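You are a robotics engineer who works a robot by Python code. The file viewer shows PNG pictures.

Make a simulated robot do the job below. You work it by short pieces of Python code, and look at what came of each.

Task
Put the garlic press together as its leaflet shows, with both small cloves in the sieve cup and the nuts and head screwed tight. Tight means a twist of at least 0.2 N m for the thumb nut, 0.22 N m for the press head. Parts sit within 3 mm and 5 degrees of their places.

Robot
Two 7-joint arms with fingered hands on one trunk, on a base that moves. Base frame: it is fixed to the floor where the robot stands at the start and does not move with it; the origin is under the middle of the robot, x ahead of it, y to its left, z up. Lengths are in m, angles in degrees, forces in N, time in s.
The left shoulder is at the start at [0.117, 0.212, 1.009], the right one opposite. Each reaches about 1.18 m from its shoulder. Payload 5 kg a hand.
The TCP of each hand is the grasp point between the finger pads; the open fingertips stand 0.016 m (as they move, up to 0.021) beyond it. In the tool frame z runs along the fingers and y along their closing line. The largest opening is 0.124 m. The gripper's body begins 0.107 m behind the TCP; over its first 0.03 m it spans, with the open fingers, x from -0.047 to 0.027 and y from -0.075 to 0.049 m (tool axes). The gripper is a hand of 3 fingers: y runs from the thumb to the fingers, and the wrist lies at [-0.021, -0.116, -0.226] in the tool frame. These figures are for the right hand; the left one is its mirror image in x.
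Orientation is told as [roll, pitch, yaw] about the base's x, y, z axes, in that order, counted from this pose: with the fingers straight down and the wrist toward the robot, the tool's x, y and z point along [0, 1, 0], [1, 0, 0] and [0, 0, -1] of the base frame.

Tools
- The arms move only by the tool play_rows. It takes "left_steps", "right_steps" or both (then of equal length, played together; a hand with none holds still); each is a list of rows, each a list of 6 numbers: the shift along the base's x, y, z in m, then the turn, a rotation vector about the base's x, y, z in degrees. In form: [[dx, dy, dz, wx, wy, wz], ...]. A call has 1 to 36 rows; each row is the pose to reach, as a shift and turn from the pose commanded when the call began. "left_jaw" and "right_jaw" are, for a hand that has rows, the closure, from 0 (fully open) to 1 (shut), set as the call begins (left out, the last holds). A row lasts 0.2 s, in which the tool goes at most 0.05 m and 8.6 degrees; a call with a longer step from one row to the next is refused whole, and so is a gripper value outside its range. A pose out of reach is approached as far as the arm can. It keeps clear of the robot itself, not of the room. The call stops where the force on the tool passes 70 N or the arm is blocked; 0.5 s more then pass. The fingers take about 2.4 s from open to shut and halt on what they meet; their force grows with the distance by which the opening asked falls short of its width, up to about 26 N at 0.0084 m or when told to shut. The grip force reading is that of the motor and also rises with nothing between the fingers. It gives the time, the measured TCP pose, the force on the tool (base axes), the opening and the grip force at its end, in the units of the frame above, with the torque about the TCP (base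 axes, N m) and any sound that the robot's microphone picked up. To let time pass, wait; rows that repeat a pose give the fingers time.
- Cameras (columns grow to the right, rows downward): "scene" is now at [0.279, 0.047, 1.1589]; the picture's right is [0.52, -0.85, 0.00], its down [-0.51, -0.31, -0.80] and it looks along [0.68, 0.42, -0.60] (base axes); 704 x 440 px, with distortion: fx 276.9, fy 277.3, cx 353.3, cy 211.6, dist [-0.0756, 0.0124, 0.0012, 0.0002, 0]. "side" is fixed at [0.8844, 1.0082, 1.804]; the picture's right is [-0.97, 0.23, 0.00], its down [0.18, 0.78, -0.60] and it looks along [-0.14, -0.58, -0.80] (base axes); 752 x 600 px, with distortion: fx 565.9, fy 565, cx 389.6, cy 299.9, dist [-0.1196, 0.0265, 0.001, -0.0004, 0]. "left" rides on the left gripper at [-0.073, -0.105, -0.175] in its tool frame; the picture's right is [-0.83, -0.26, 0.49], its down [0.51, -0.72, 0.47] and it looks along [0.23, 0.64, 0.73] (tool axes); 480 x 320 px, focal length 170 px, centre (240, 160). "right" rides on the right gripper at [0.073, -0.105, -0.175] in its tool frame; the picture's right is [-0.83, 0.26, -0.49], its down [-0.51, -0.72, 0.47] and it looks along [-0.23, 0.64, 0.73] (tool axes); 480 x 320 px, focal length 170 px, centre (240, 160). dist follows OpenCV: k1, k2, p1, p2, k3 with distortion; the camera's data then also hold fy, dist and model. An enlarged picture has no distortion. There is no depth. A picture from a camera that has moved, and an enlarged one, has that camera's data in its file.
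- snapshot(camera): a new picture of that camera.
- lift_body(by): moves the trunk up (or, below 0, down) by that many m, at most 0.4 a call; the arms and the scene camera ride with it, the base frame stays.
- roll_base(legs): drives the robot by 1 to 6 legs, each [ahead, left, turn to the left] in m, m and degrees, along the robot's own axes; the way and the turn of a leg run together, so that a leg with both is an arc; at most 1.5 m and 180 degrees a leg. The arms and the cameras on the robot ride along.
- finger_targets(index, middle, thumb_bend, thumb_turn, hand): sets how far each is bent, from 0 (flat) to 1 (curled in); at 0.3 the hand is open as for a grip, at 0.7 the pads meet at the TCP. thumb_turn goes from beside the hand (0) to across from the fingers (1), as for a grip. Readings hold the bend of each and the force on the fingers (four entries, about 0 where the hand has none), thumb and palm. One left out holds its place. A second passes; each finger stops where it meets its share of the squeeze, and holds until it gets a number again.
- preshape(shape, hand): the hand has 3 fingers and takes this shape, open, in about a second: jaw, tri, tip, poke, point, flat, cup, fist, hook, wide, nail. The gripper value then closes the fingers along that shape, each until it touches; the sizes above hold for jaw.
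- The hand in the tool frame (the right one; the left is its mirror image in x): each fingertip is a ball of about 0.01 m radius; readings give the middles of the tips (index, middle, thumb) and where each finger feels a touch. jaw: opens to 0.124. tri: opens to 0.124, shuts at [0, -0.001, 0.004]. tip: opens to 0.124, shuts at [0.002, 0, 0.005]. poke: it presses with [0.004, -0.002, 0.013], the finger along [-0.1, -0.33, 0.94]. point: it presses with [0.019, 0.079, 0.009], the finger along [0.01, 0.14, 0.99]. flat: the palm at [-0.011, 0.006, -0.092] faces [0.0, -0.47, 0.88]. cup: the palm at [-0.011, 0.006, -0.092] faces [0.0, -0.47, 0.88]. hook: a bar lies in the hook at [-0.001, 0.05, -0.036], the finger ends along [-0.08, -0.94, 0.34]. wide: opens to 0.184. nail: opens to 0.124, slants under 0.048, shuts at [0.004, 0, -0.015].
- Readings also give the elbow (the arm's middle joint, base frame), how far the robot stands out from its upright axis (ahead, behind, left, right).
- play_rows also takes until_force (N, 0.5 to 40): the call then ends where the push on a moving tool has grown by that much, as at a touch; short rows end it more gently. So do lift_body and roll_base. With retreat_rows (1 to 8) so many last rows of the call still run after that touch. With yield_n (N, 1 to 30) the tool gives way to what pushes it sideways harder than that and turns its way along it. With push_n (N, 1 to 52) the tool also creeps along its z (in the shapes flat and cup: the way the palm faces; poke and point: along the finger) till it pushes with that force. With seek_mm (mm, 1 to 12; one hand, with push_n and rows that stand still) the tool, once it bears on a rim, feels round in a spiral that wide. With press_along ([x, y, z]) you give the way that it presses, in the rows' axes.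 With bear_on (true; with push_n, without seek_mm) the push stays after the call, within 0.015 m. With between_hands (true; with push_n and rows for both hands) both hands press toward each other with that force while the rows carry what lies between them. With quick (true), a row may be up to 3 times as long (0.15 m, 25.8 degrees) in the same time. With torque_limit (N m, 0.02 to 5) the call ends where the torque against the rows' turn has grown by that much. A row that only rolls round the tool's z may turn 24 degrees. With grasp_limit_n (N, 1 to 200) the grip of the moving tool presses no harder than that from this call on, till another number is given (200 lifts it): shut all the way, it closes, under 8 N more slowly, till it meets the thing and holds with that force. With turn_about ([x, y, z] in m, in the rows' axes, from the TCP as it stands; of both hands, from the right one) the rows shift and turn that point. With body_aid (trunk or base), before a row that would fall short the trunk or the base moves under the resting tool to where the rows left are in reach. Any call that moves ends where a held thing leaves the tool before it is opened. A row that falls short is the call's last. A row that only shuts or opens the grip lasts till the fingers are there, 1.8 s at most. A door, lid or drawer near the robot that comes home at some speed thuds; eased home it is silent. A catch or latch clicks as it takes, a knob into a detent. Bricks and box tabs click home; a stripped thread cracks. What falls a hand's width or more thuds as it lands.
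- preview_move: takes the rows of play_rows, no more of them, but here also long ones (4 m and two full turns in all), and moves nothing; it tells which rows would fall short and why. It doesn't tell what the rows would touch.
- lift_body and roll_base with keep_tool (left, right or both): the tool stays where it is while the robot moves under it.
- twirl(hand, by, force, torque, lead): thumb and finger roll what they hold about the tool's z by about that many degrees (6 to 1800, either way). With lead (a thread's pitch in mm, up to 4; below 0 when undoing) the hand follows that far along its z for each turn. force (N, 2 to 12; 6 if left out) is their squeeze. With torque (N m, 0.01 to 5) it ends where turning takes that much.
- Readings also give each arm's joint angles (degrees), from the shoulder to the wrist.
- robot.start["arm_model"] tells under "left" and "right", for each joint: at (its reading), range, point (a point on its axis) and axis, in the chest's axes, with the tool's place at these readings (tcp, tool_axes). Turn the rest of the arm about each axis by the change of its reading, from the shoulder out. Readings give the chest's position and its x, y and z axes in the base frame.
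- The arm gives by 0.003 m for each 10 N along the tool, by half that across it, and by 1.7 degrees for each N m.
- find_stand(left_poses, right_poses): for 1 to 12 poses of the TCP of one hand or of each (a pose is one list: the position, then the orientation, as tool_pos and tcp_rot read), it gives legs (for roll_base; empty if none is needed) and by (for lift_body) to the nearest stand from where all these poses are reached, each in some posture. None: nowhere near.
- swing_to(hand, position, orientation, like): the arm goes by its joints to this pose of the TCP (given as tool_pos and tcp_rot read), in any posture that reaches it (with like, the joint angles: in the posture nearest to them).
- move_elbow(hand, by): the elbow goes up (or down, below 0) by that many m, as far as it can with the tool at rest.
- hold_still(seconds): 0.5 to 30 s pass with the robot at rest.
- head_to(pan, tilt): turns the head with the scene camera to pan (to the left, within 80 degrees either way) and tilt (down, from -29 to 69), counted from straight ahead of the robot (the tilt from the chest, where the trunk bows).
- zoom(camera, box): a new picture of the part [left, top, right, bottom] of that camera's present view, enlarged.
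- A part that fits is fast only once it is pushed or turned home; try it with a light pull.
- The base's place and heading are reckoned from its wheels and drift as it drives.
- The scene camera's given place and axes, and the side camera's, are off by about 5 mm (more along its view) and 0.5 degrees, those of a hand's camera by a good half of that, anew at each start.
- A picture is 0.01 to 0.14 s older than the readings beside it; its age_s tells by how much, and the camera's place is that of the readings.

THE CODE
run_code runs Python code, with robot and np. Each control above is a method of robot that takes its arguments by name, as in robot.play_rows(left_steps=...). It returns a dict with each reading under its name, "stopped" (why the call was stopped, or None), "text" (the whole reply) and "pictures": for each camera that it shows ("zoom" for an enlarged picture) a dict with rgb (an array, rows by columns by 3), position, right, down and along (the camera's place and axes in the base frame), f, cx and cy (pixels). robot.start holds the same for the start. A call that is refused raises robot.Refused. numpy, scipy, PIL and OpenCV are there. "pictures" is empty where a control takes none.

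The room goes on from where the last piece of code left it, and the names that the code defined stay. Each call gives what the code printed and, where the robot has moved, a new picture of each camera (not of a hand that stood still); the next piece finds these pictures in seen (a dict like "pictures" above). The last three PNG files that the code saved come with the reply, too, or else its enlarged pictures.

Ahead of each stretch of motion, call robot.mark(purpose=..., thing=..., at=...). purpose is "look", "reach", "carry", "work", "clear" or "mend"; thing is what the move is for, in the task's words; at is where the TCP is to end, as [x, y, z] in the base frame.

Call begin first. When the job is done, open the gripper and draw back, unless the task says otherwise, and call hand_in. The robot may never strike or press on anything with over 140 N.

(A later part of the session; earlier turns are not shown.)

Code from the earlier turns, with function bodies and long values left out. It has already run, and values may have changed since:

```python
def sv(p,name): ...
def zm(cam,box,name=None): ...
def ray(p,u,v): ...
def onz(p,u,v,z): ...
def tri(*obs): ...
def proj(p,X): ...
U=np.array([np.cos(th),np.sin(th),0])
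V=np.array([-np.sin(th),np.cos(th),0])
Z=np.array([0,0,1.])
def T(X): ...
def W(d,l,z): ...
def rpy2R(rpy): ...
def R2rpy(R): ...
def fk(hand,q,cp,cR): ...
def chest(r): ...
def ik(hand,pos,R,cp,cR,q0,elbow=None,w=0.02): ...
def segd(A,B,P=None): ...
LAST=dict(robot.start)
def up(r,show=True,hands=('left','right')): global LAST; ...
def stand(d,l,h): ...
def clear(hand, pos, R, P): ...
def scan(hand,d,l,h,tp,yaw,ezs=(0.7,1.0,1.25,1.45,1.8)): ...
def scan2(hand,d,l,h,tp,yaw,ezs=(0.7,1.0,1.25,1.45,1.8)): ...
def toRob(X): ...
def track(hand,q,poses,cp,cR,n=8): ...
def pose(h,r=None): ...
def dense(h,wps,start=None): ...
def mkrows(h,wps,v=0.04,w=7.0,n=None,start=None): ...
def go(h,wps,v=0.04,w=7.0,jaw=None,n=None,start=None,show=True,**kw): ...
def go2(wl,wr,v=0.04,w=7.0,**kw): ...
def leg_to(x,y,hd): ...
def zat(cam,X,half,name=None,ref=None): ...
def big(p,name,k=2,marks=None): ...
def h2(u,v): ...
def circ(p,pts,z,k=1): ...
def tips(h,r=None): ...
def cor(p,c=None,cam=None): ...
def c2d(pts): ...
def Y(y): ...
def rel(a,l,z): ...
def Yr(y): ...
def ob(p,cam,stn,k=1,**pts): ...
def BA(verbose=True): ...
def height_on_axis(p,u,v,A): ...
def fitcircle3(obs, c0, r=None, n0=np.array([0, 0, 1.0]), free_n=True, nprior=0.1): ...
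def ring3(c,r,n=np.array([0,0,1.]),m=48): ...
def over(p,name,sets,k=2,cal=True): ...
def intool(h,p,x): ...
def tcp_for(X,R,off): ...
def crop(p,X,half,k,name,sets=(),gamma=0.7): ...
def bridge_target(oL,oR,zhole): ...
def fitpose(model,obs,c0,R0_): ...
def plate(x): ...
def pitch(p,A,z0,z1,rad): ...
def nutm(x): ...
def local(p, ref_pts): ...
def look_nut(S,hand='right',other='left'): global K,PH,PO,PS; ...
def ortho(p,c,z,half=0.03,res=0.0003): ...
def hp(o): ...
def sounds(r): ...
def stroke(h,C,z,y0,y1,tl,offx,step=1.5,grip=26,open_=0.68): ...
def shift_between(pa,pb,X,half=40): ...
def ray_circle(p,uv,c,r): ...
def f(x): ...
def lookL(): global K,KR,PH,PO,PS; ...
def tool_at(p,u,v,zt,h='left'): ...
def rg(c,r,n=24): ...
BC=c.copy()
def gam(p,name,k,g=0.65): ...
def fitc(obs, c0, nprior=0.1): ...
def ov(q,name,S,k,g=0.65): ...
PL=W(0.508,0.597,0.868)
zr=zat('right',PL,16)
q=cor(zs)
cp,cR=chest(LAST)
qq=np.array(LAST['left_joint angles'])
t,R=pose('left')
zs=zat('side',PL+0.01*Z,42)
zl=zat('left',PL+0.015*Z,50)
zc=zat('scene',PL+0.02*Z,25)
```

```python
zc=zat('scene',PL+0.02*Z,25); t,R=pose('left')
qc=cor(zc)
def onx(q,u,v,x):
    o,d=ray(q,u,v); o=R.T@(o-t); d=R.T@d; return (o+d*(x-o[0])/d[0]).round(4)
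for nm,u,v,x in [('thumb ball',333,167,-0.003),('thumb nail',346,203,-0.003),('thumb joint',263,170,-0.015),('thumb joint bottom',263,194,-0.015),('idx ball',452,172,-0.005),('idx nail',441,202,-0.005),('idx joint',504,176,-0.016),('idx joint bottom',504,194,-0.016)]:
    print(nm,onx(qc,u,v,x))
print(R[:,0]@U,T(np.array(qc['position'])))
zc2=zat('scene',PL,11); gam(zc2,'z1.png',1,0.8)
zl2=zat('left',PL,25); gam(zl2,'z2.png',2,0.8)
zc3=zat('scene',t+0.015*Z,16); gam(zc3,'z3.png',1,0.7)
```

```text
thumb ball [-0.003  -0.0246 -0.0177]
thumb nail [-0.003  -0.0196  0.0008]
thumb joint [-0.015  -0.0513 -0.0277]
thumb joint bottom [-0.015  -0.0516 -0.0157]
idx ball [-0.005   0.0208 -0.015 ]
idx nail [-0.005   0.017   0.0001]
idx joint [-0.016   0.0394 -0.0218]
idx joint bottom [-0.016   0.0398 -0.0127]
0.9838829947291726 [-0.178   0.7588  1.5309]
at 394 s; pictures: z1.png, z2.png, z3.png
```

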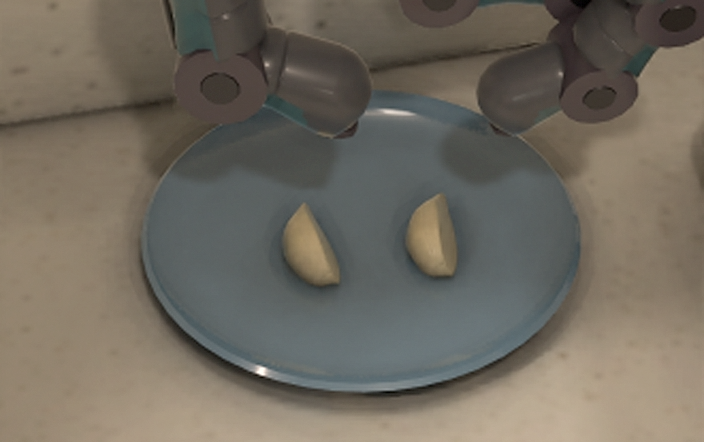

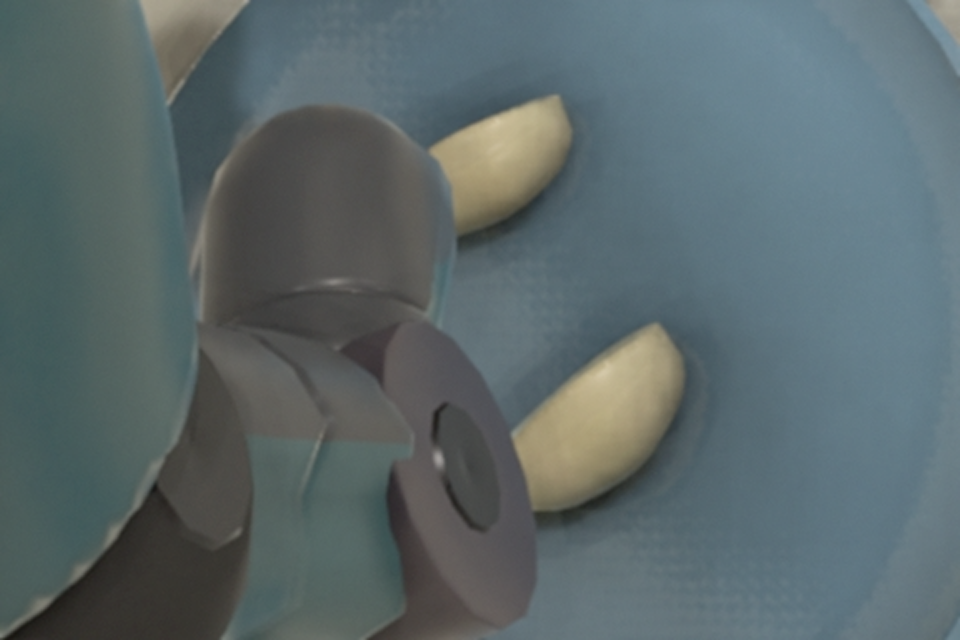

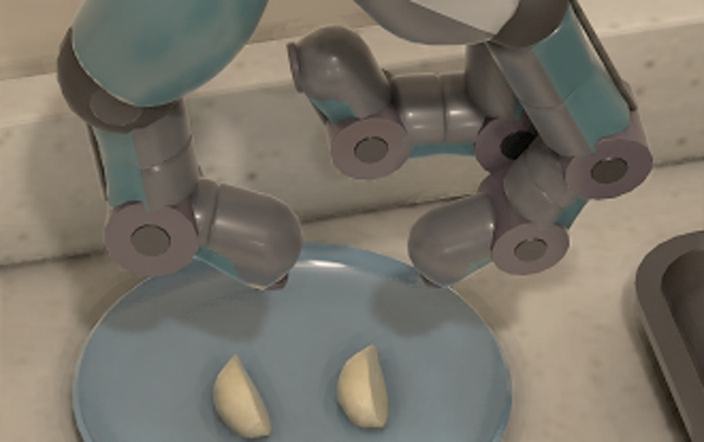

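```python
qc=cor(zc2); ql=cor(zl2)
for nm,s_,c_,l_ in [('Btip',(307,328),(304,204),None),('Atip',(283,178),(441,194),None),('Bbase',(433,264),(339,281),(658,323)),('Abase',(412,143),(455,274),(558,96))]:
    X,e=tri((q,*s_),(qc,*c_)); print(nm,T(X),e)
    if l_: 
        X,e=tri((q,*s_),(qc,*c_),(ql,l_[0]/2,l_[1]/2)); print('   3:',T(X),e)
# plate rim by two views
zc=zat('scene',PL,14); gam(zc,'z1.png',1,0.8)
ps=[(400,9),(612,210),(320,506),(114,280),(200,100),(560,385),(160,430),(550,70)]
for z in (0.866,0.869,0.872):
    print(z,T(circ(q,ps,z)[0]),T(circ(qc,[(141,250),(581,240),(365,392),(230,362),(500,355)],z)[0]))
```

```text
Btip [0.5273 0.6097 0.865 ] [0.0001, 0.0001]
Atip [0.5229 0.5746 0.8652] [0.0002, 0.0002]
Bbase [0.4977 0.6074 0.8646] [0.0003, 0.0003]
   3: [0.4978 0.6071 0.8648] [0.0006, 0.0001, 0.0007]
Abase [0.494  0.5783 0.8642] [0.0005, 0.0005]
   3: [0.494  0.5782 0.8643] [0.0006, 0.0003, 0.0004]
0.866 [0.5104 0.5989 0.866 ] [0.512  0.5984 0.866 ]
0.869 [0.5102 0.6001 0.869 ] [0.5089 0.5991 0.869 ]
0.872 [0.51   0.6013 0.872 ] [0.5058 0.5998 0.872 ]
at 394 s; pictures: z1.png
```

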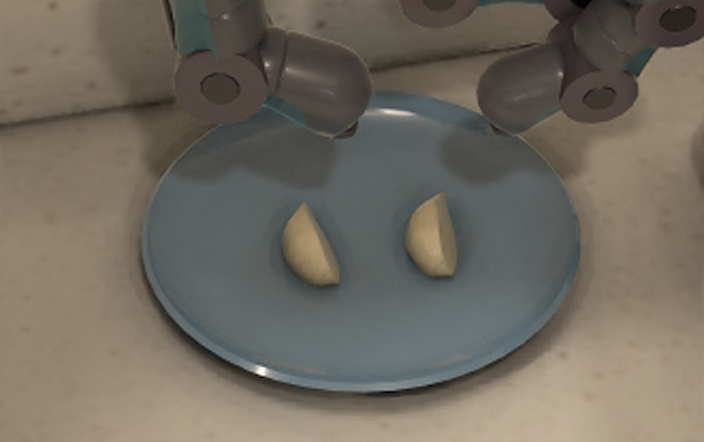

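```python
for nm,pp in [('B',[(282,245),(334,245),(318,286),(304,204)]),('A',[(405,238),(457,238),(436,277),(441,194)])]:
    print(nm,[T(onz(qc,u,v,0.8655)) for u,v in pp])
CB=W(0.5105,0.6128,0.863); CA=W(0.5072,0.581,0.863); RB=Y(-66)
offN=np.array([-0.004,0.0015,-0.002])
tB=tcp_for(CB,RB,offN)
robot.mark(purpose='reach',thing='small clove',at=[float(x) for x in tB])
r=go('left',[(tB+0.032*Z,Y(-72)),(tB+0.016*Z,RB)],w=6)
t,R=pose('left'); tp=tips('left'); print(T(tp[0]),T(tp[2]),T((tp[0]+tp[2])/2))
zc=zat('scene',CB+0.01*Z,14); zl=zat('left',CB+0.005*Z,36)
gam(zc,'z1.png',1,0.75); gam(zl,'z2.png',2,0.75)
```

```text
B [array([0.5131, 0.6185, 0.8655]), array([0.5101, 0.6056, 0.8655]), array([0.4963, 0.6128, 0.8655]), array([0.5268, 0.6097, 0.8655])]
A [array([0.5086, 0.5874, 0.8655]), array([0.5056, 0.5745, 0.8655]), array([0.4929, 0.5831, 0.8655]), array([0.5226, 0.5745, 0.8655])]
t 396.1 stopped: None
  left pos [1.0381, 0.6807, 0.8751] T [0.5146 0.6153 0.8751] rot [-0.2, 0.4, -54.7] F [-0.6, -1.0, -0.1] M [-0.02, -0.05, 0.03] w 0.0248 gf 0.1
    q [83.3, 18.6, -98.2, 58.5, 98.7, -36.5, -23.1] elbowT [0.2008 1.0387 1.2451]
[0.5196 0.5922 0.8883] [0.5027 0.6348 0.8906] [0.5112 0.6135 0.8894]
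at 396 s; pictures: scene, left, side, z1.png, z2.png
```

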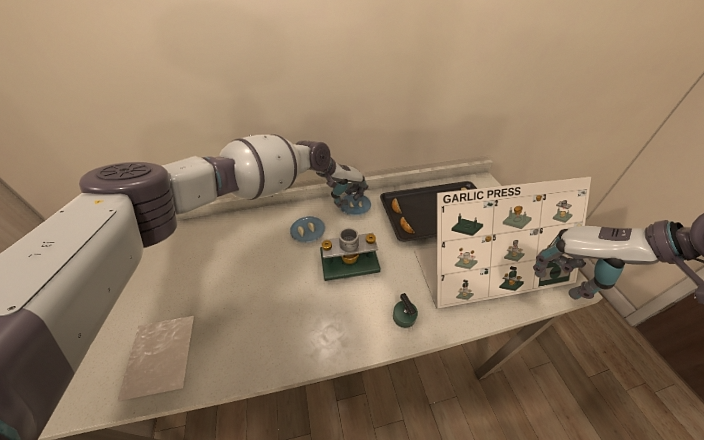

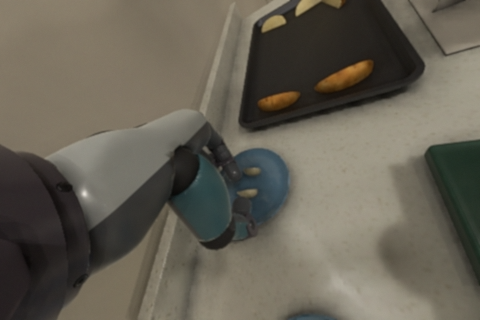

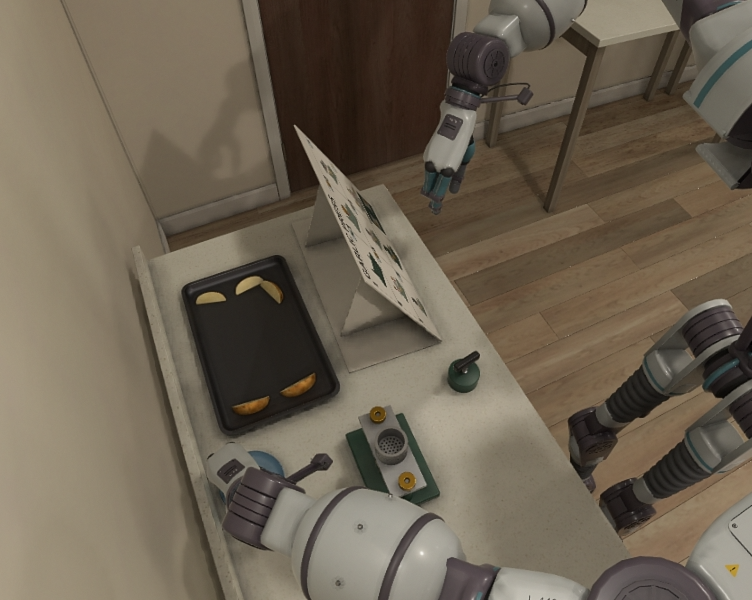

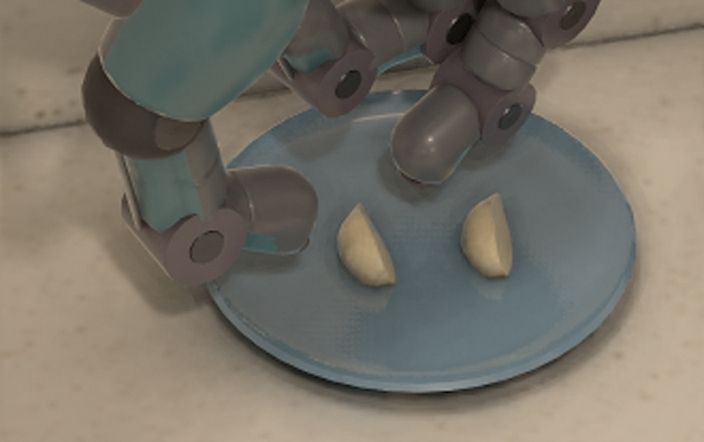

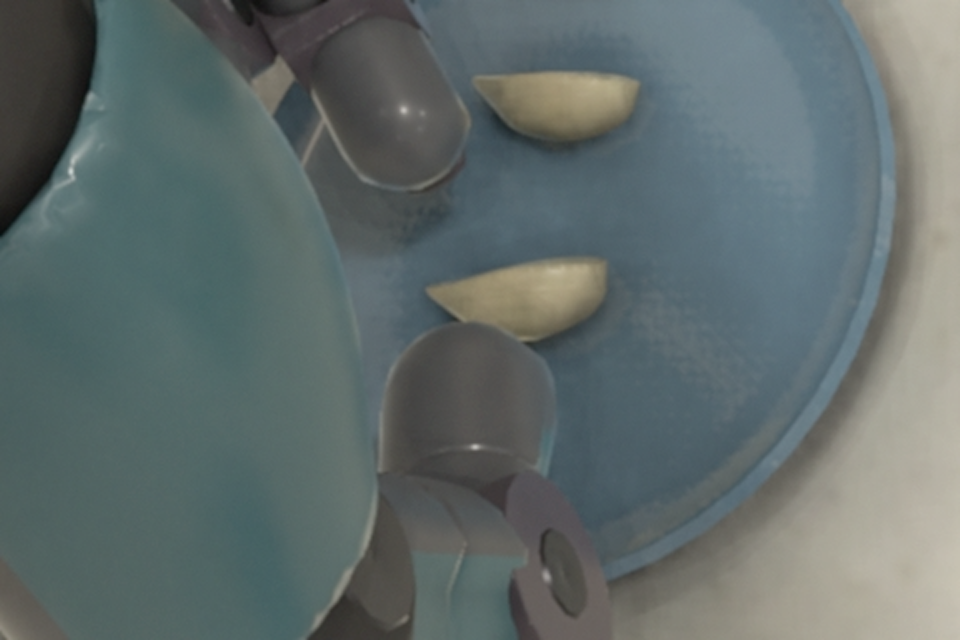

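```python
qc=cor(zc); ql=cor(zl)
Xi,e=tri((qc,425,150),(ql,400/2,120/2)); print('idx',T(Xi),e)
Xt,e=tri((qc,281,208),(ql,468/2,408/2)); print('thumb',T(Xt),e, T((Xi+Xt)/2))
for nm,c_,l_ in [('Btip',(359,204),(427,290)),('Bbase',(395,281),(606,260)),('Atip',(497,194),(473,78))]:
    X,e=tri((qc,*c_),(ql,l_[0]/2,l_[1]/2)); print(nm,T(X),e)
```

```text
idx [0.5187 0.5933 0.8902] [0.0019, 0.0019]
thumb [0.505  0.6339 0.8889] [0.0003, 0.0003] [0.5118 0.6136 0.8896]
Btip [0.5276 0.609  0.8654] [0.0008, 0.0008]
Bbase [0.4978 0.6064 0.865 ] [0.0006, 0.0006]
Atip [0.5221 0.5739 0.8669] [0.0009, 0.0009]
at 396 s; pictures: none, as the robot has not moved
```

```python
d=-0.001*U-0.0003*V
r=up(robot.play_rows(left_steps=[list(d-0.004*Z)+[0,0,0],list(d-0.008*Z)+[0,0,0],list(d-0.010*Z)+[0,0,0]],until_force=3),hands=('left',))
r=up(robot.play_rows(left_steps=[[0]*6]*4,push_n=3),hands=('left',))
print(LAST['left_touch'] if 'left_touch' in r else None,LAST['left_finger forces'],LAST['left_fingertips'])
if pose('left')[0][2]<0.8645 and r['stopped'] is None:
    r=up(robot.play_rows(left_steps=[[0]*6]*4,left_jaw=1.0,grasp_limit_n=5,push_n=3),hands=('left',))
    print(r.get('left_touch'),LAST['left_finger forces'],LAST['left_fingertips'])
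zc=zat('scene',CB+0.01*Z,14); zl=zat('left',CB+0.005*Z,36)
gam(zc,'z1.png',1,0.75); gam(zl,'z2.png',2,0.75)
```

```text
t 397.0 stopped: None
  left pos [1.0361, 0.6809, 0.8664] T [0.5127 0.6159 0.8664] rot [-0.1, 0.3, -54.8] F [0.3, 0.5, -0.9] M [0.01, -0.02, -0.01] w 0.0248 gf 0.0
    q [82.4, 18.4, -98.0, 58.0, 98.4, -36.0, -23.7] elbowT [0.2016 1.0359 1.2393]
t 398.1 stopped: None
  left pos [1.0356, 0.681, 0.8623] T [0.5122 0.6161 0.8623] rot [-0.1, 0.3, -54.8] F [-0.1, -0.1, 1.6] M [0.03, 0.05, -0.02] w 0.0248 gf 0.0
    q [82.0, 18.2, -97.8, 57.5, 98.4, -35.9, -24.1] elbowT [0.2023 1.0341 1.2351]
[None, None, [-0.0011, -0.0347, -0.009]] [0.0, 0.1, 0.0, 0.1, 1.5, 0.1] [[-0.0049, 0.023, -0.0133], [0.0124, -0.0042, -0.0561], [-0.003, -0.0228, -0.0153]]
t 400.4 stopped: None
  left pos [1.0355, 0.6806, 0.8613] T [0.5121 0.6157 0.8613] rot [-0.1, 0.3, -54.7] F [0.1, 0.4, 2.2] M [0.0, 0.01, 0.01] w 0.0028 gf 4.7
    q [81.9, 18.2, -97.7, 57.4, 98.4, -35.9, -24.2] elbowT [0.1945 1.0325 1.2359]
[[-0.0059, 0.0032, -0.0056], None, [-0.0059, -0.0091, -0.0067]] [5.9, 0.0, 0.0, 0.1, 5.3, 0.1] [[-0.0065, 0.0091, -0.0142], [0.0128, -0.0036, -0.0683], [-0.0031, -0.0159, -0.0153]]
at 400 s; pictures: scene, left, side, z1.png, z2.png
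```

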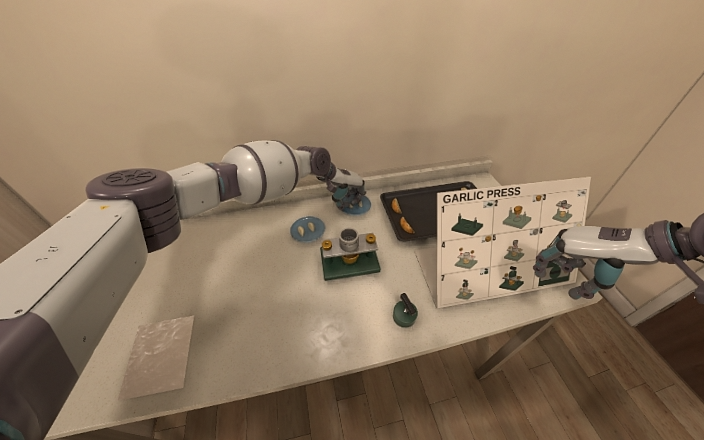

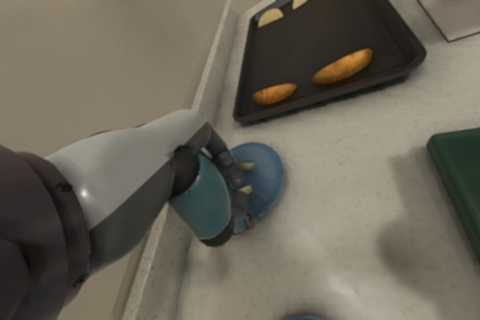

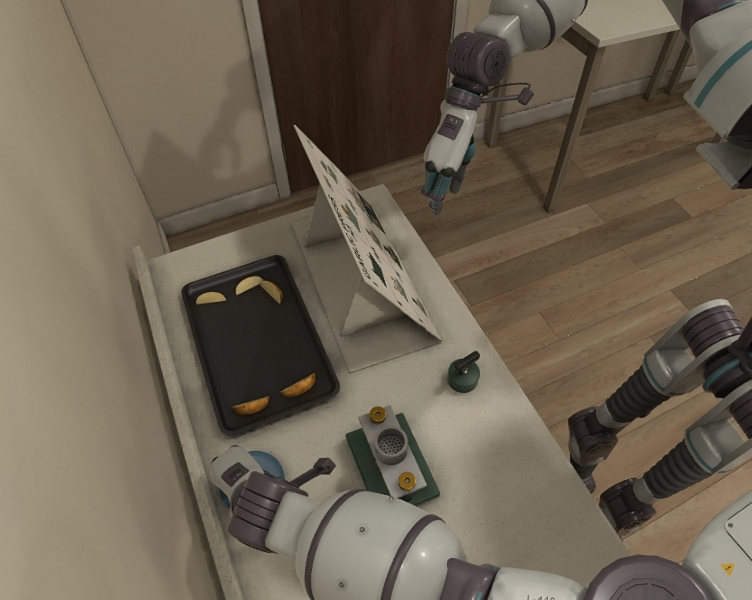

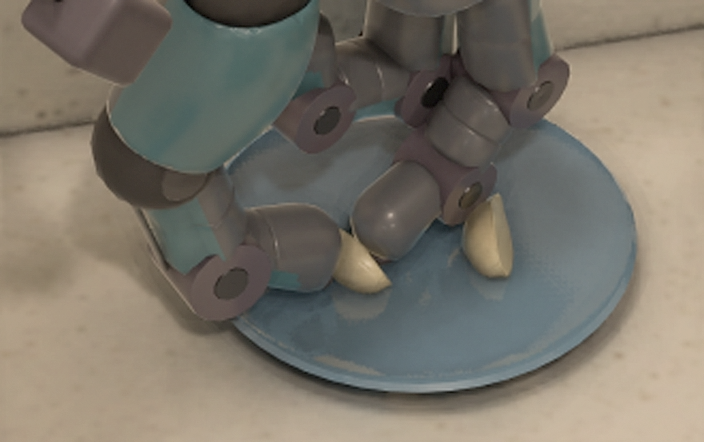

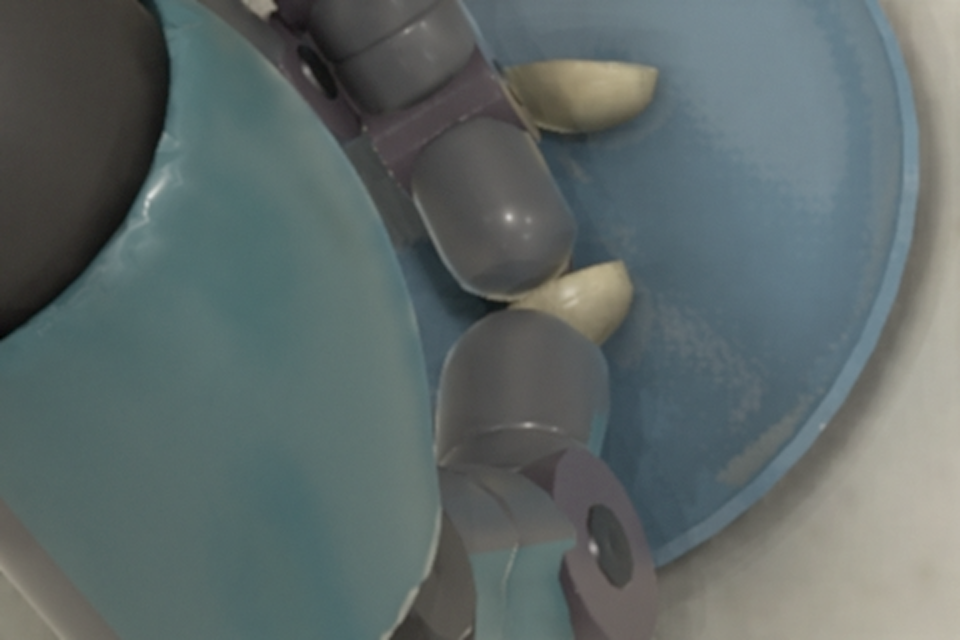

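```python
robot.mark(purpose='carry',thing='small clove',at=[float(x) for x in BC+0.015*Z])
r=up(robot.play_rows(left_steps=[[0,0,z,0,0,0] for z in (0.004,0.012,0.020,0.028)]),hands=('left',))
print(r.get('left_touch'),LAST['left_finger forces'],LAST['left_fingertips'])
t,R=pose('left')
zc=zat('scene',t,14); zl=zat('left',t,30)
gam(zc,'z1.png',1,0.75); gam(zl,'z2.png',2,0.75)
```

```text
t 401.6 stopped: stopped in row 4 (left hand): the held thing left the tool; the commanded pose is now the measured one
  left pos [1.0364, 0.6788, 0.8758] T [0.5126 0.6138 0.8758] rot [-0.1, 0.3, -54.8] F [0.4, -0.2, -0.3] M [0.05, -0.01, 0.0] w 0.0001 gf 4.7
    q [82.9, 18.9, -97.3, 58.9, 97.6, -36.8, -22.8] elbowT [0.2013 1.0357 1.2436]
None [0.0, 0.1, 0.0, 0.0, 0.0, 0.0] [[-0.0073, 0.0047, -0.0156], [0.0137, -0.003, -0.0697], [-0.0027, -0.0115, -0.0173]]
at 402 s; pictures: scene, left, side, z1.png, z2.png
```

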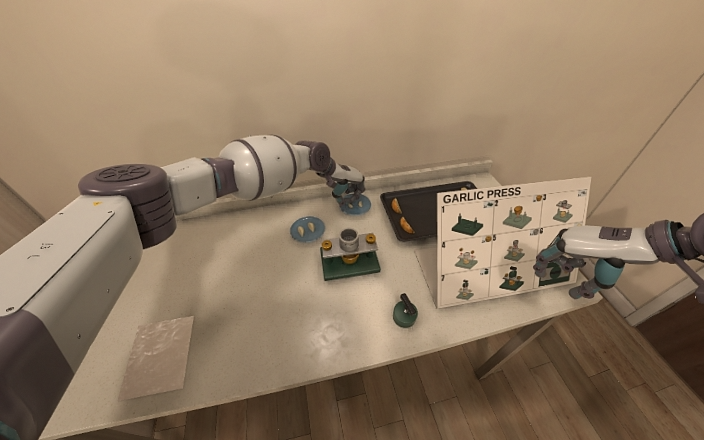

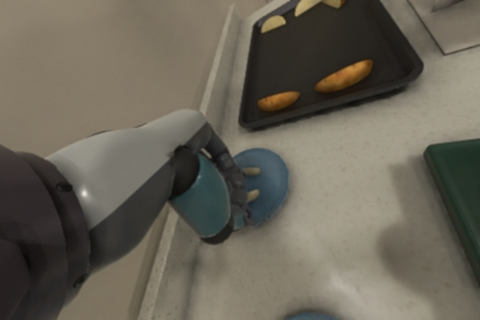

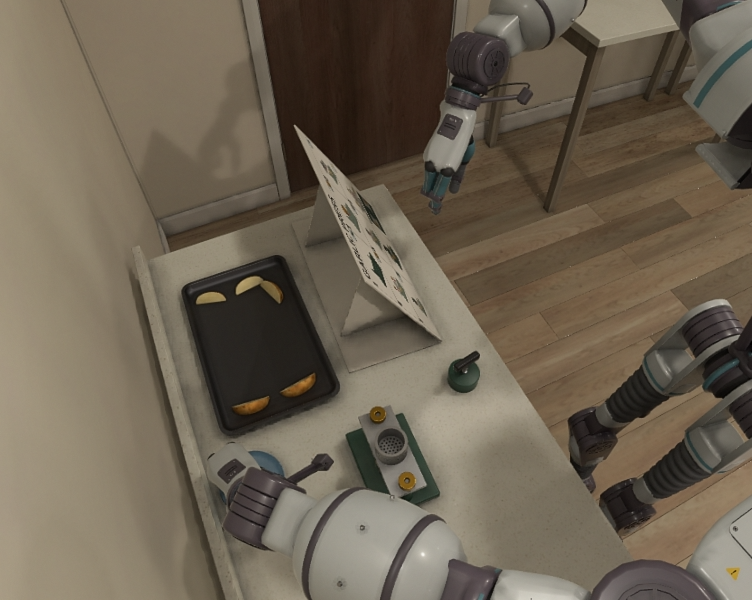

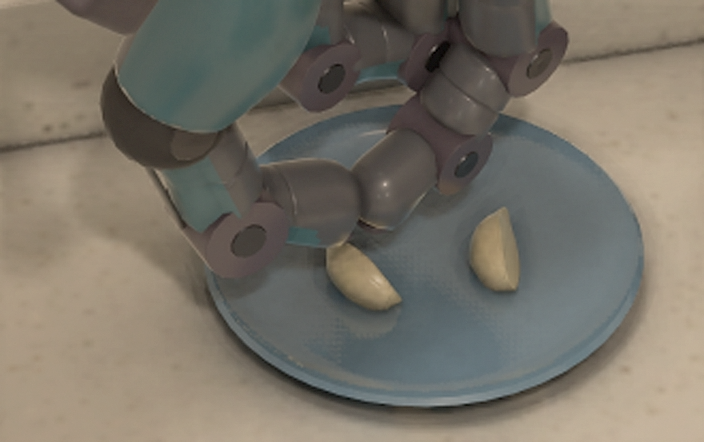

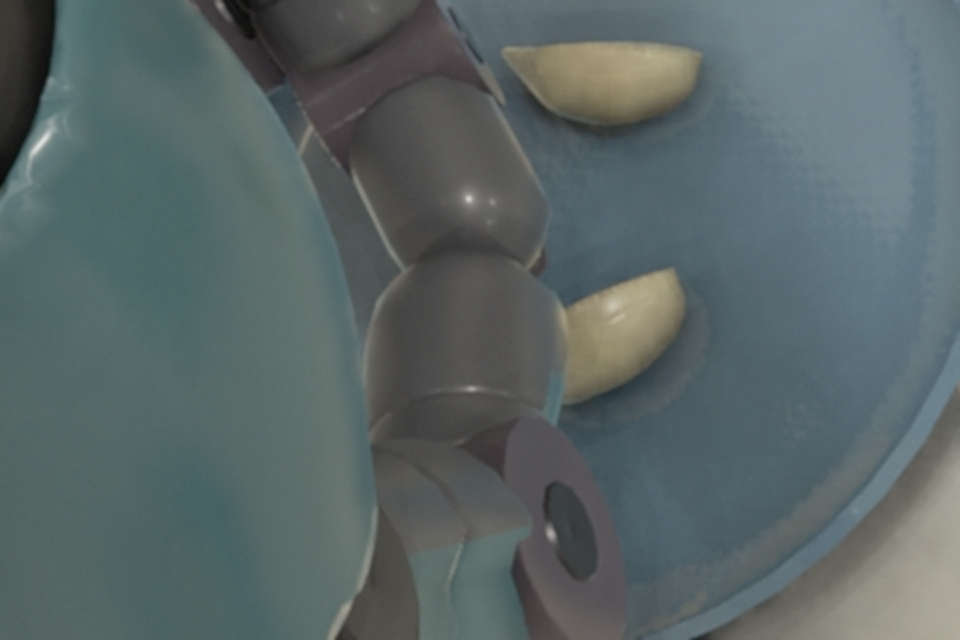

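```python
qc=cor(zc); ql=cor(zl)
# ridge of clove A: scene ray against the plane of the left camera's silhouette line
o1,d1=ray(ql,600/2,41/2); o2,d2=ray(ql,640/2,42/2); nn=np.cross(d1,d2)
for u,v in [(503,235),(505,250),(508,270)]:
    o,d=ray(qc,u,v); print('ridge',T(o+d*((o1-o)@nn/(d@nn))))
X,e=tri((qc,401,301),(ql,673/2,269/2)); print('Bbase',T(X),e)
X,e=tri((qc,517,289),(ql,701/2,53/2)); print('Abase',T(X),e)
X,e=tri((qc,504,208),(ql,503/2,48/2)); print('Atip',T(X),e)
for z in (0.866,):
    print([T(onz(qc,u,v,z)) for u,v in [(327,262),(340,288),(375,309),(401,301),(372,263),(347,243),(360,277)]])
zc2=zat('scene',CB,8); gam(zc2,'z1.png',1,0.75); print(zc2['f'],zc['f'])
print(T(np.array(ql['position'])))
```

```text
ridge [0.5041 0.5792 0.8738]
ridge [0.4991 0.5799 0.8733]
ridge [0.4927 0.5807 0.8725]
Bbase [0.4987 0.6065 0.862 ] [0.0005, 0.0005]
Abase [0.496  0.5771 0.8625] [0.0004, 0.0004]
Atip [0.5246 0.5733 0.8646] [0.0009, 0.0009]
[array([0.5124, 0.623 , 0.866 ]), array([0.5024, 0.6218, 0.866 ]), array([0.493 , 0.6149, 0.866 ]), array([0.4943, 0.6079, 0.866 ]), array([0.5095, 0.612 , 0.866 ]), array([0.5182, 0.6166, 0.866 ]), array([0.5052, 0.6161, 0.866 ])]
3810.0 3810.0
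[0.4076 0.6844 1.0567]
at 402 s; pictures: z1.png
```

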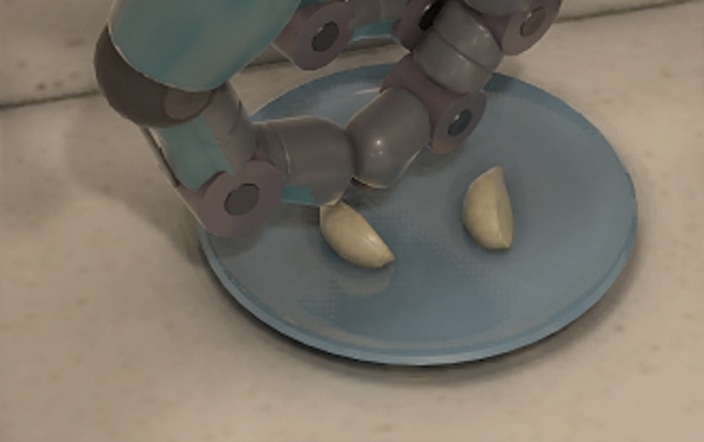

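```python
CB=W(0.5085,0.6158,0.862); RB=Y(-68)
tB=tcp_for(CB,RB,np.array([-0.0045,-0.001,-0.003]))
robot.mark(purpose='mend',thing='small clove',at=[float(x) for x in tB])
t,R=pose('left')
r=go('left',[(np.r_[tB[:2],t[2]],RB)],n=3,jaw=0.885)
print(LAST['left_fingertips']); tp=tips('left'); print(T(tp[0]),T(tp[2]),T((tp[0]+tp[2])/2))
zc=zat('scene',CB+0.01*Z,14); zl=zat('left',CB+0.005*Z,30)
gam(zc,'z1.png',1,0.75); gam(zl,'z2.png',2,0.75)
```

```text
t 402.6 stopped: None
  left pos [1.0368, 0.6832, 0.8767] T [0.5139 0.618  0.8767] rot [0.3, -0.1, -56.6] F [0.4, 0.4, -0.1] M [0.01, -0.02, -0.01] w 0.0127 gf 0.1
    q [82.3, 19.1, -96.4, 58.7, 98.5, -37.3, -26.1] elbowT [0.1997 1.0424 1.2407]
[[-0.0051, 0.0171, -0.0141], [0.0131, -0.0051, -0.0572], [-0.0029, -0.0182, -0.0167]]
[0.5155 0.6002 0.8908] [0.5042 0.6338 0.8934] [0.5099 0.617  0.8921]
at 403 s; pictures: scene, left, side, z1.png, z2.png
```

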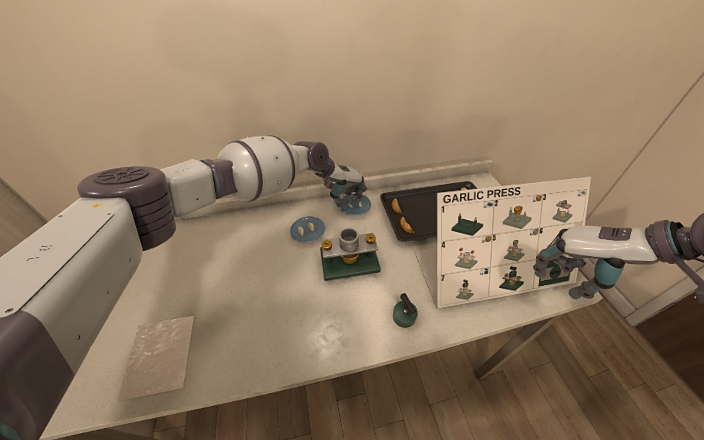

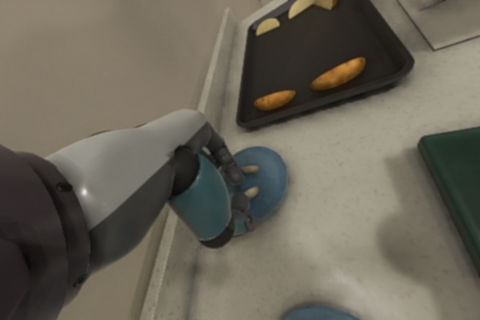

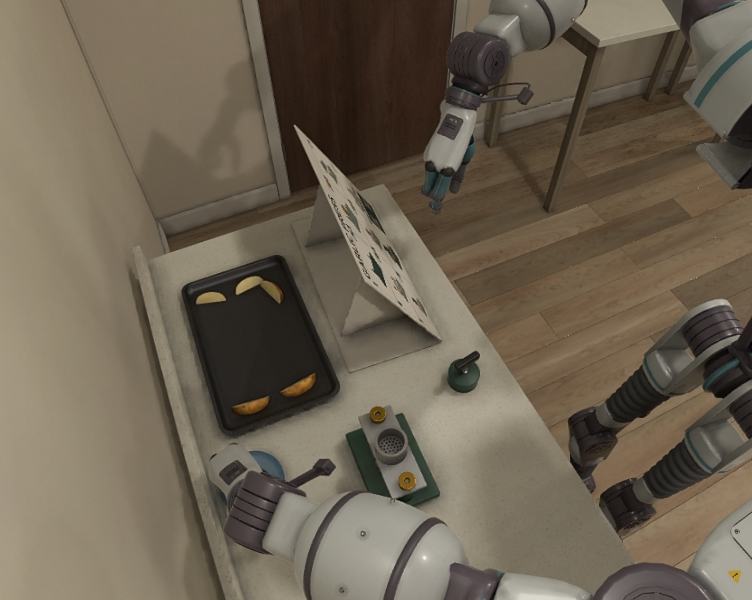

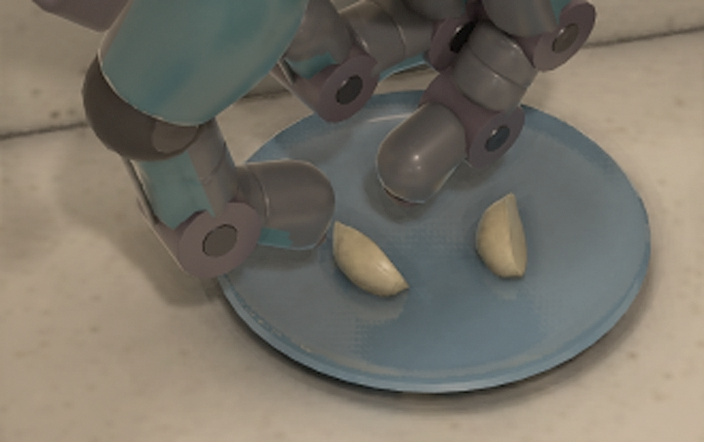

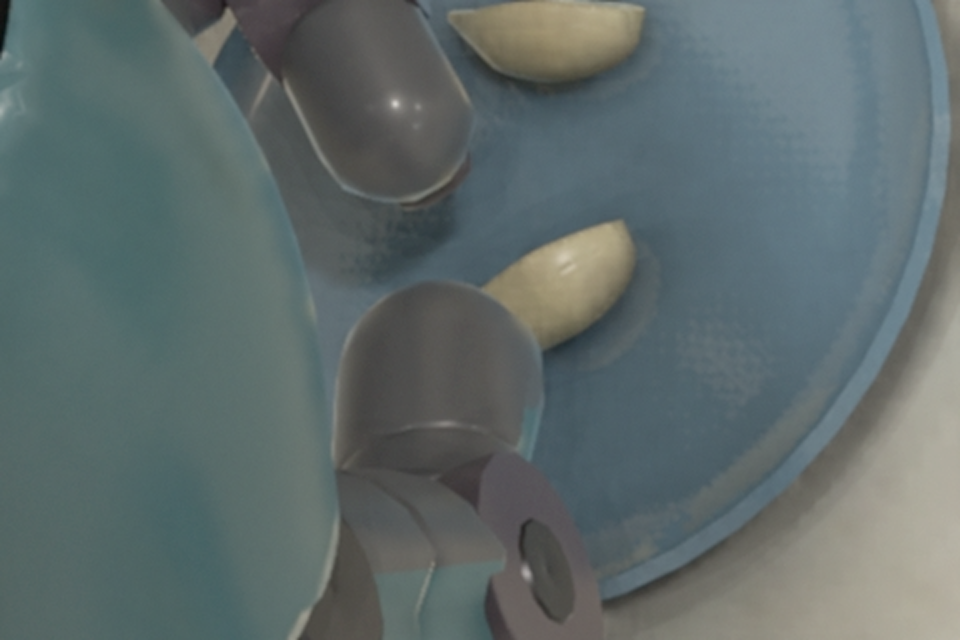

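```python
qc=cor(zc); ql=cor(zl)
print([T(onz(qc,u,v,z)) for u,v,z in [(335,222,0.8635),(409,287,0.8625),(367,261,0.867),(343,275,0.865),(380,248,0.867)]])
Cn=onz(qc,368,262,0.867); tp=tips('left'); d=Cn-(tp[0]+tp[2])/2; d[2]=0; d=d-0.0005*V; print(T(Cn),d@U,d@V)
d=np.clip(d,-0.003,0.003)
r=up(robot.play_rows(left_steps=[list(d-0.004*Z)+[0,0,0],list(d-0.009*Z)+[0,0,0],list(d-0.013*Z)+[0,0,0]],until_force=3),hands=('left',))
r=up(robot.play_rows(left_steps=[[0]*6]*6,push_n=3),hands=('left',))
print(r.get('left_touch'),LAST['left_finger forces'],LAST['left_fingertips']); tp=tips('left'); print(T((tp[0]+tp[2])/2))
zc=zat('scene',CB+0.01*Z,14); zl=zat('left',CB+0.005*Z,30)
gam(zc,'z1.png',1,0.75); gam(zl,'z2.png',2,0.75)
```

```text
[array([0.5244, 0.6204, 0.8635]), array([0.4977, 0.607 , 0.8625]), array([0.5047, 0.6163, 0.867 ]), array([0.5032, 0.6228, 0.865 ]), array([0.5087, 0.612 , 0.867 ])]
[0.5043 0.6161 0.867 ] -0.005520903271243871 -0.0014010812859728715
t 403.8 stopped: None
  left pos [1.0326, 0.6814, 0.8637] T [0.5094 0.6171 0.8637] rot [0.3, -0.1, -56.5] F [-0.6, 0.8, -0.1] M [0.02, -0.01, 0.03] w 0.013 gf 0.0
    q [81.4, 18.8, -96.3, 58.3, 98.0, -36.7, -26.2] elbowT [0.1953 1.0343 1.2336]
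t 405.1 stopped: None
  left pos [1.0322, 0.6811, 0.8606] T [0.5089 0.6168 0.8606] rot [0.3, 0.0, -56.5] F [0.3, -0.3, 4.3] M [0.1, 0.07, -0.02] w 0.0131 gf 0.0
    q [81.1, 18.6, -96.1, 57.8, 98.1, -36.8, -26.6] elbowT [0.197  1.0358 1.2284]
[None, None, [-0.0005, -0.0335, -0.01]] [0.0, 0.0, 0.0, 0.0, 3.4, 0.1] [[-0.0051, 0.0171, -0.0141], [0.0131, -0.0051, -0.0572], [-0.0029, -0.0182, -0.0167]]
[0.5049 0.6158 0.876 ]
at 405 s; pictures: scene, left, side, z1.png, z2.png
```

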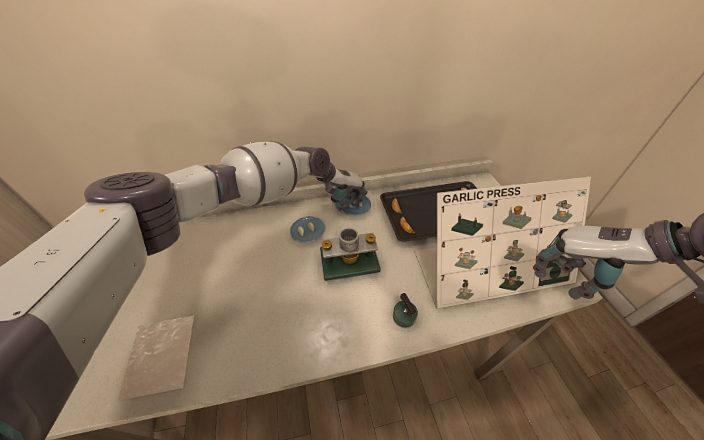

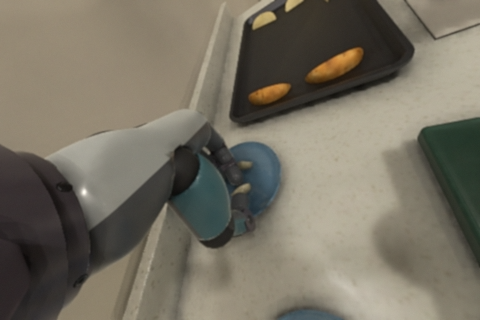

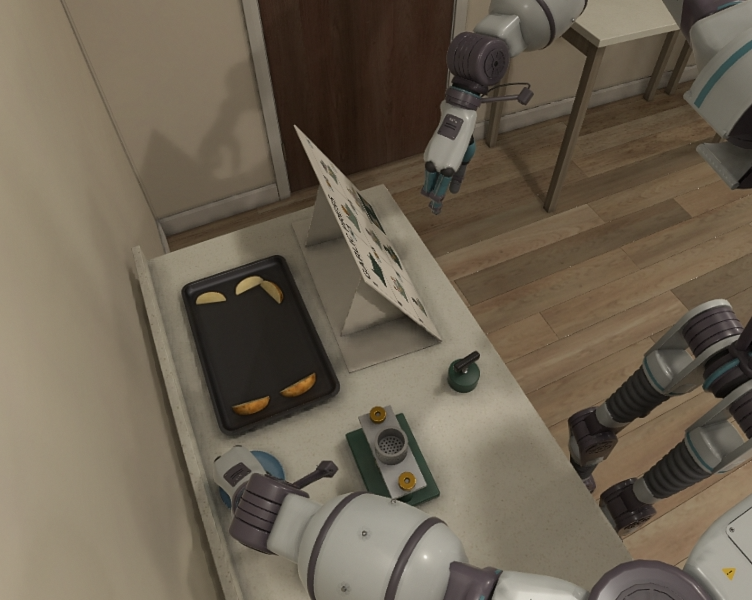

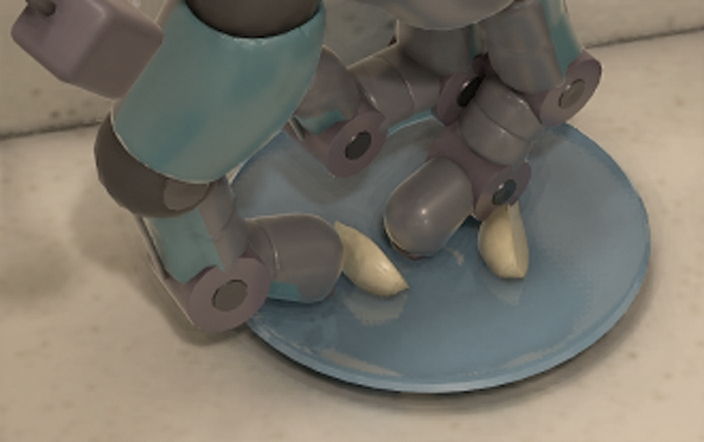

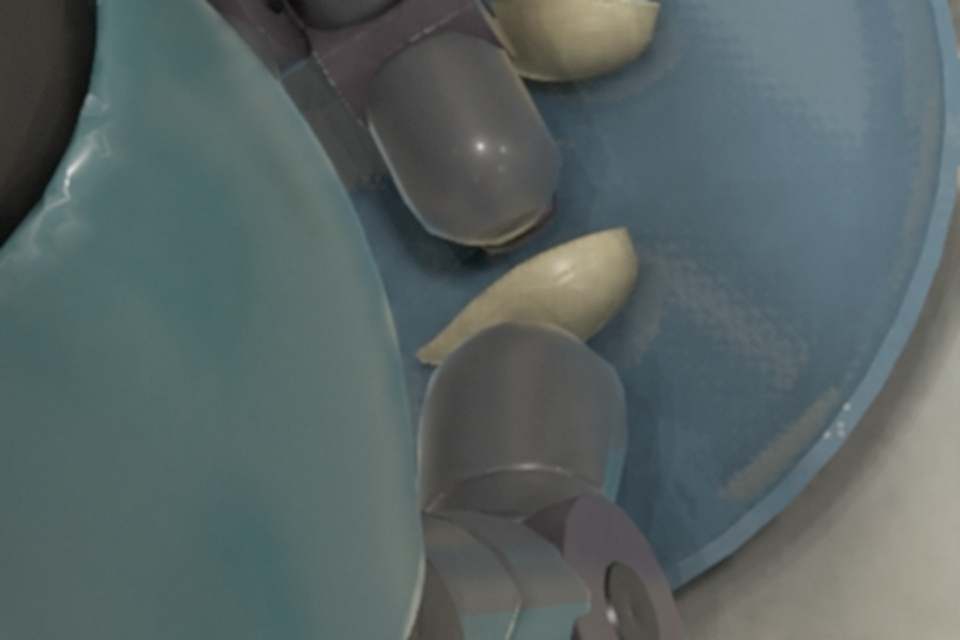

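```python
t,R=pose('left'); y=R[:,1].copy(); y[2]=0
rows=[list(0.0025*Z+0.001*y)+[0,0,0],list(0.0025*Z+0.005*y)+[0,0,0],list(0.001*Z+0.0062*y)+[0,0,0]]
r=up(robot.play_rows(left_steps=rows),hands=('left',))
r=up(robot.play_rows(left_steps=[[0]*6]*6,push_n=3),hands=('left',))
print(r.get('left_touch'),LAST['left_finger forces'],LAST['left_fingertips']); tp=tips('left'); print(T((tp[0]+tp[2])/2))
zc=zat('scene',CB+0.01*Z,14); zl=zat('left',CB+0.005*Z,30)
gam(zc,'z1.png',1,0.75); gam(zl,'z2.png',2,0.75)
```

```text
t 406.1 stopped: None
  left pos [1.0368, 0.6768, 0.8598] T [0.5126 0.6117 0.8598] rot [0.2, -0.1, -56.6] F [-0.3, 0.7, 0.7] M [0.0, 0.02, 0.01] w 0.0134 gf 0.0
    q [80.9, 17.7, -95.7, 56.6, 98.2, -36.9, -27.1] elbowT [0.1945 1.0282 1.2298]
t 407.8 stopped: None
  left pos [1.0355, 0.6756, 0.8603] T [0.5111 0.6108 0.8603] rot [0.3, -0.1, -56.6] F [-0.4, 0.2, 3.1] M [0.01, 0.05, -0.02] w 0.0152 gf 0.1
    q [80.8, 17.7, -95.6, 56.5, 98.2, -37.0, -27.3] elbowT [0.1918 1.0283 1.2297]
[[-0.0092, 0.0121, -0.0055], None, [0.0, -0.0389, -0.0115]] [1.7, 0.1, 0.1, 0.0, 1.4, 0.0] [[-0.0043, 0.0165, -0.0153], [0.0131, -0.0051, -0.0572], [-0.0043, -0.0172, -0.0174]]
[0.5069 0.6095 0.8766]
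at 408 s; pictures: scene, left, side, z1.png, z2.png
```

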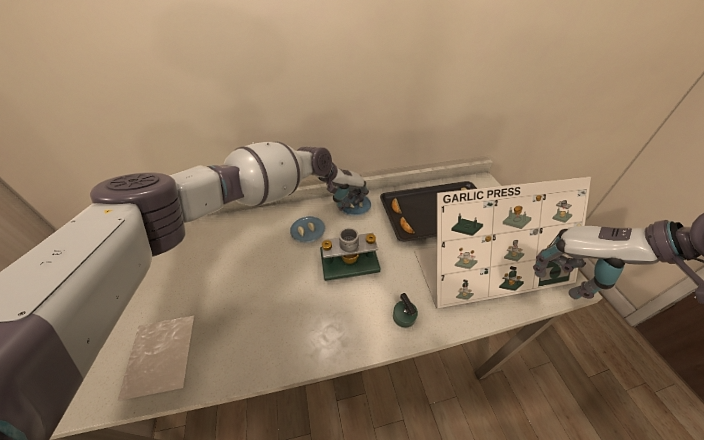

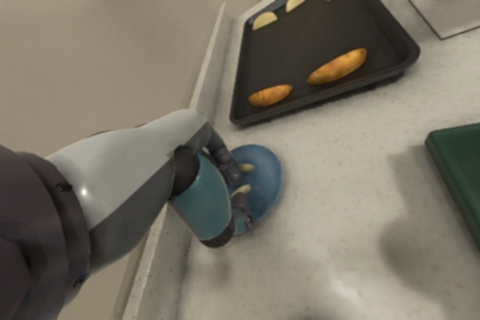

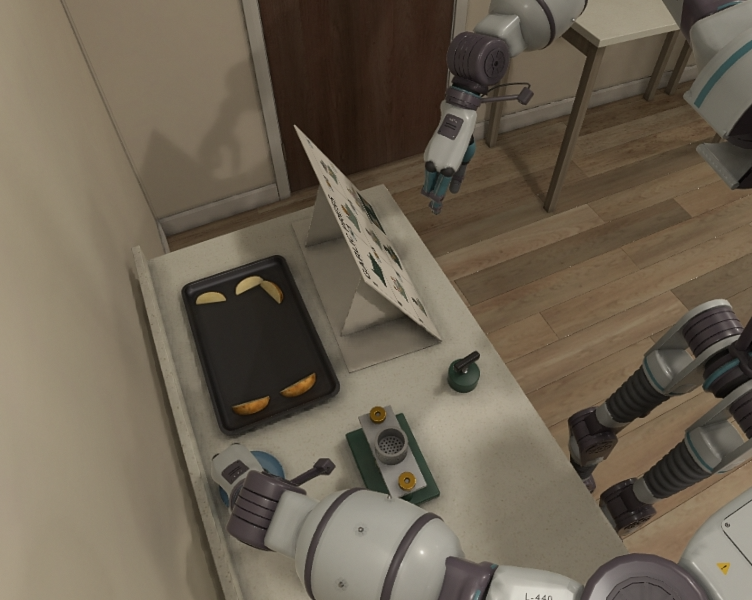

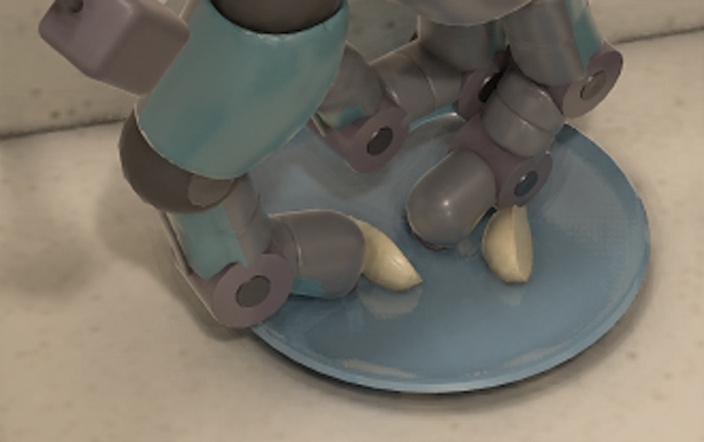

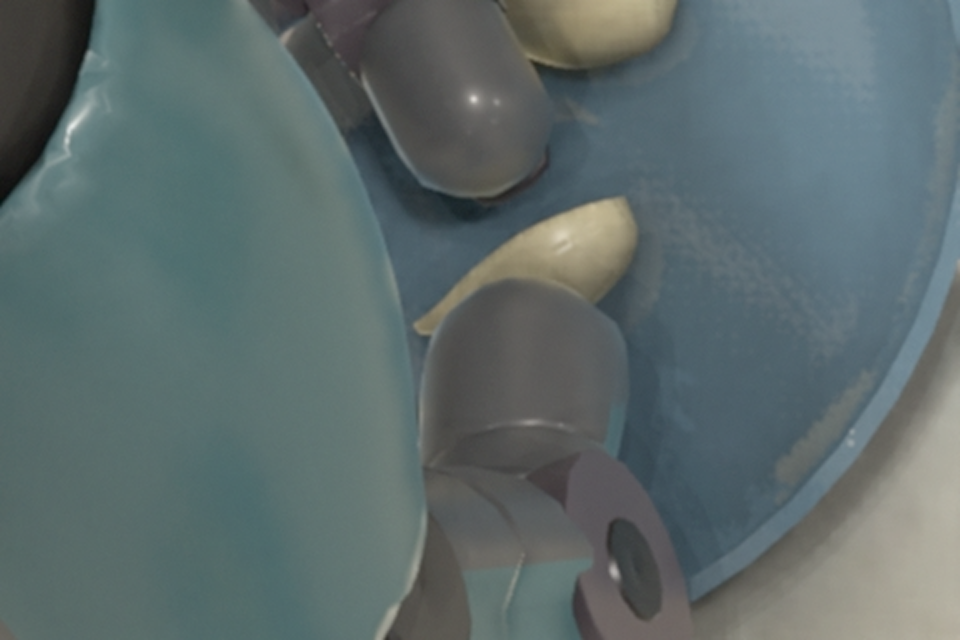

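```python
r=up(robot.play_rows(left_steps=[[0]*6]*5,left_jaw=1.0,grasp_limit_n=5,push_n=3),hands=('left',))
print(r.get('left_touch'),LAST['left_finger forces'],LAST['left_fingertips'])
zc=zat('scene',CB+0.01*Z,14); zl=zat('left',CB+0.005*Z,26)
gam(zc,'z1.png',1,0.75); gam(zl,'z2.png',2,0.75)
```

```text
t 409.3 stopped: None
  left pos [1.0357, 0.6754, 0.8604] T [0.5112 0.6106 0.8604] rot [0.3, -0.1, -56.6] F [0.2, -0.6, 2.9] M [0.0, 0.04, -0.04] w 0.005 gf 4.8
    q [80.8, 17.7, -95.6, 56.5, 98.1, -37.0, -27.2] elbowT [0.1918 1.0283 1.2297]
[[-0.0043, 0.0049, -0.0073], None, [-0.0036, -0.0058, -0.0102]] [3.7, 0.0, 0.1, 0.1, 4.8, 0.0] [[-0.006, 0.0109, -0.0153], [0.0133, -0.0051, -0.0657], [-0.0033, -0.0147, -0.0167]]
at 409 s; pictures: scene, left, side, z1.png, z2.png
```

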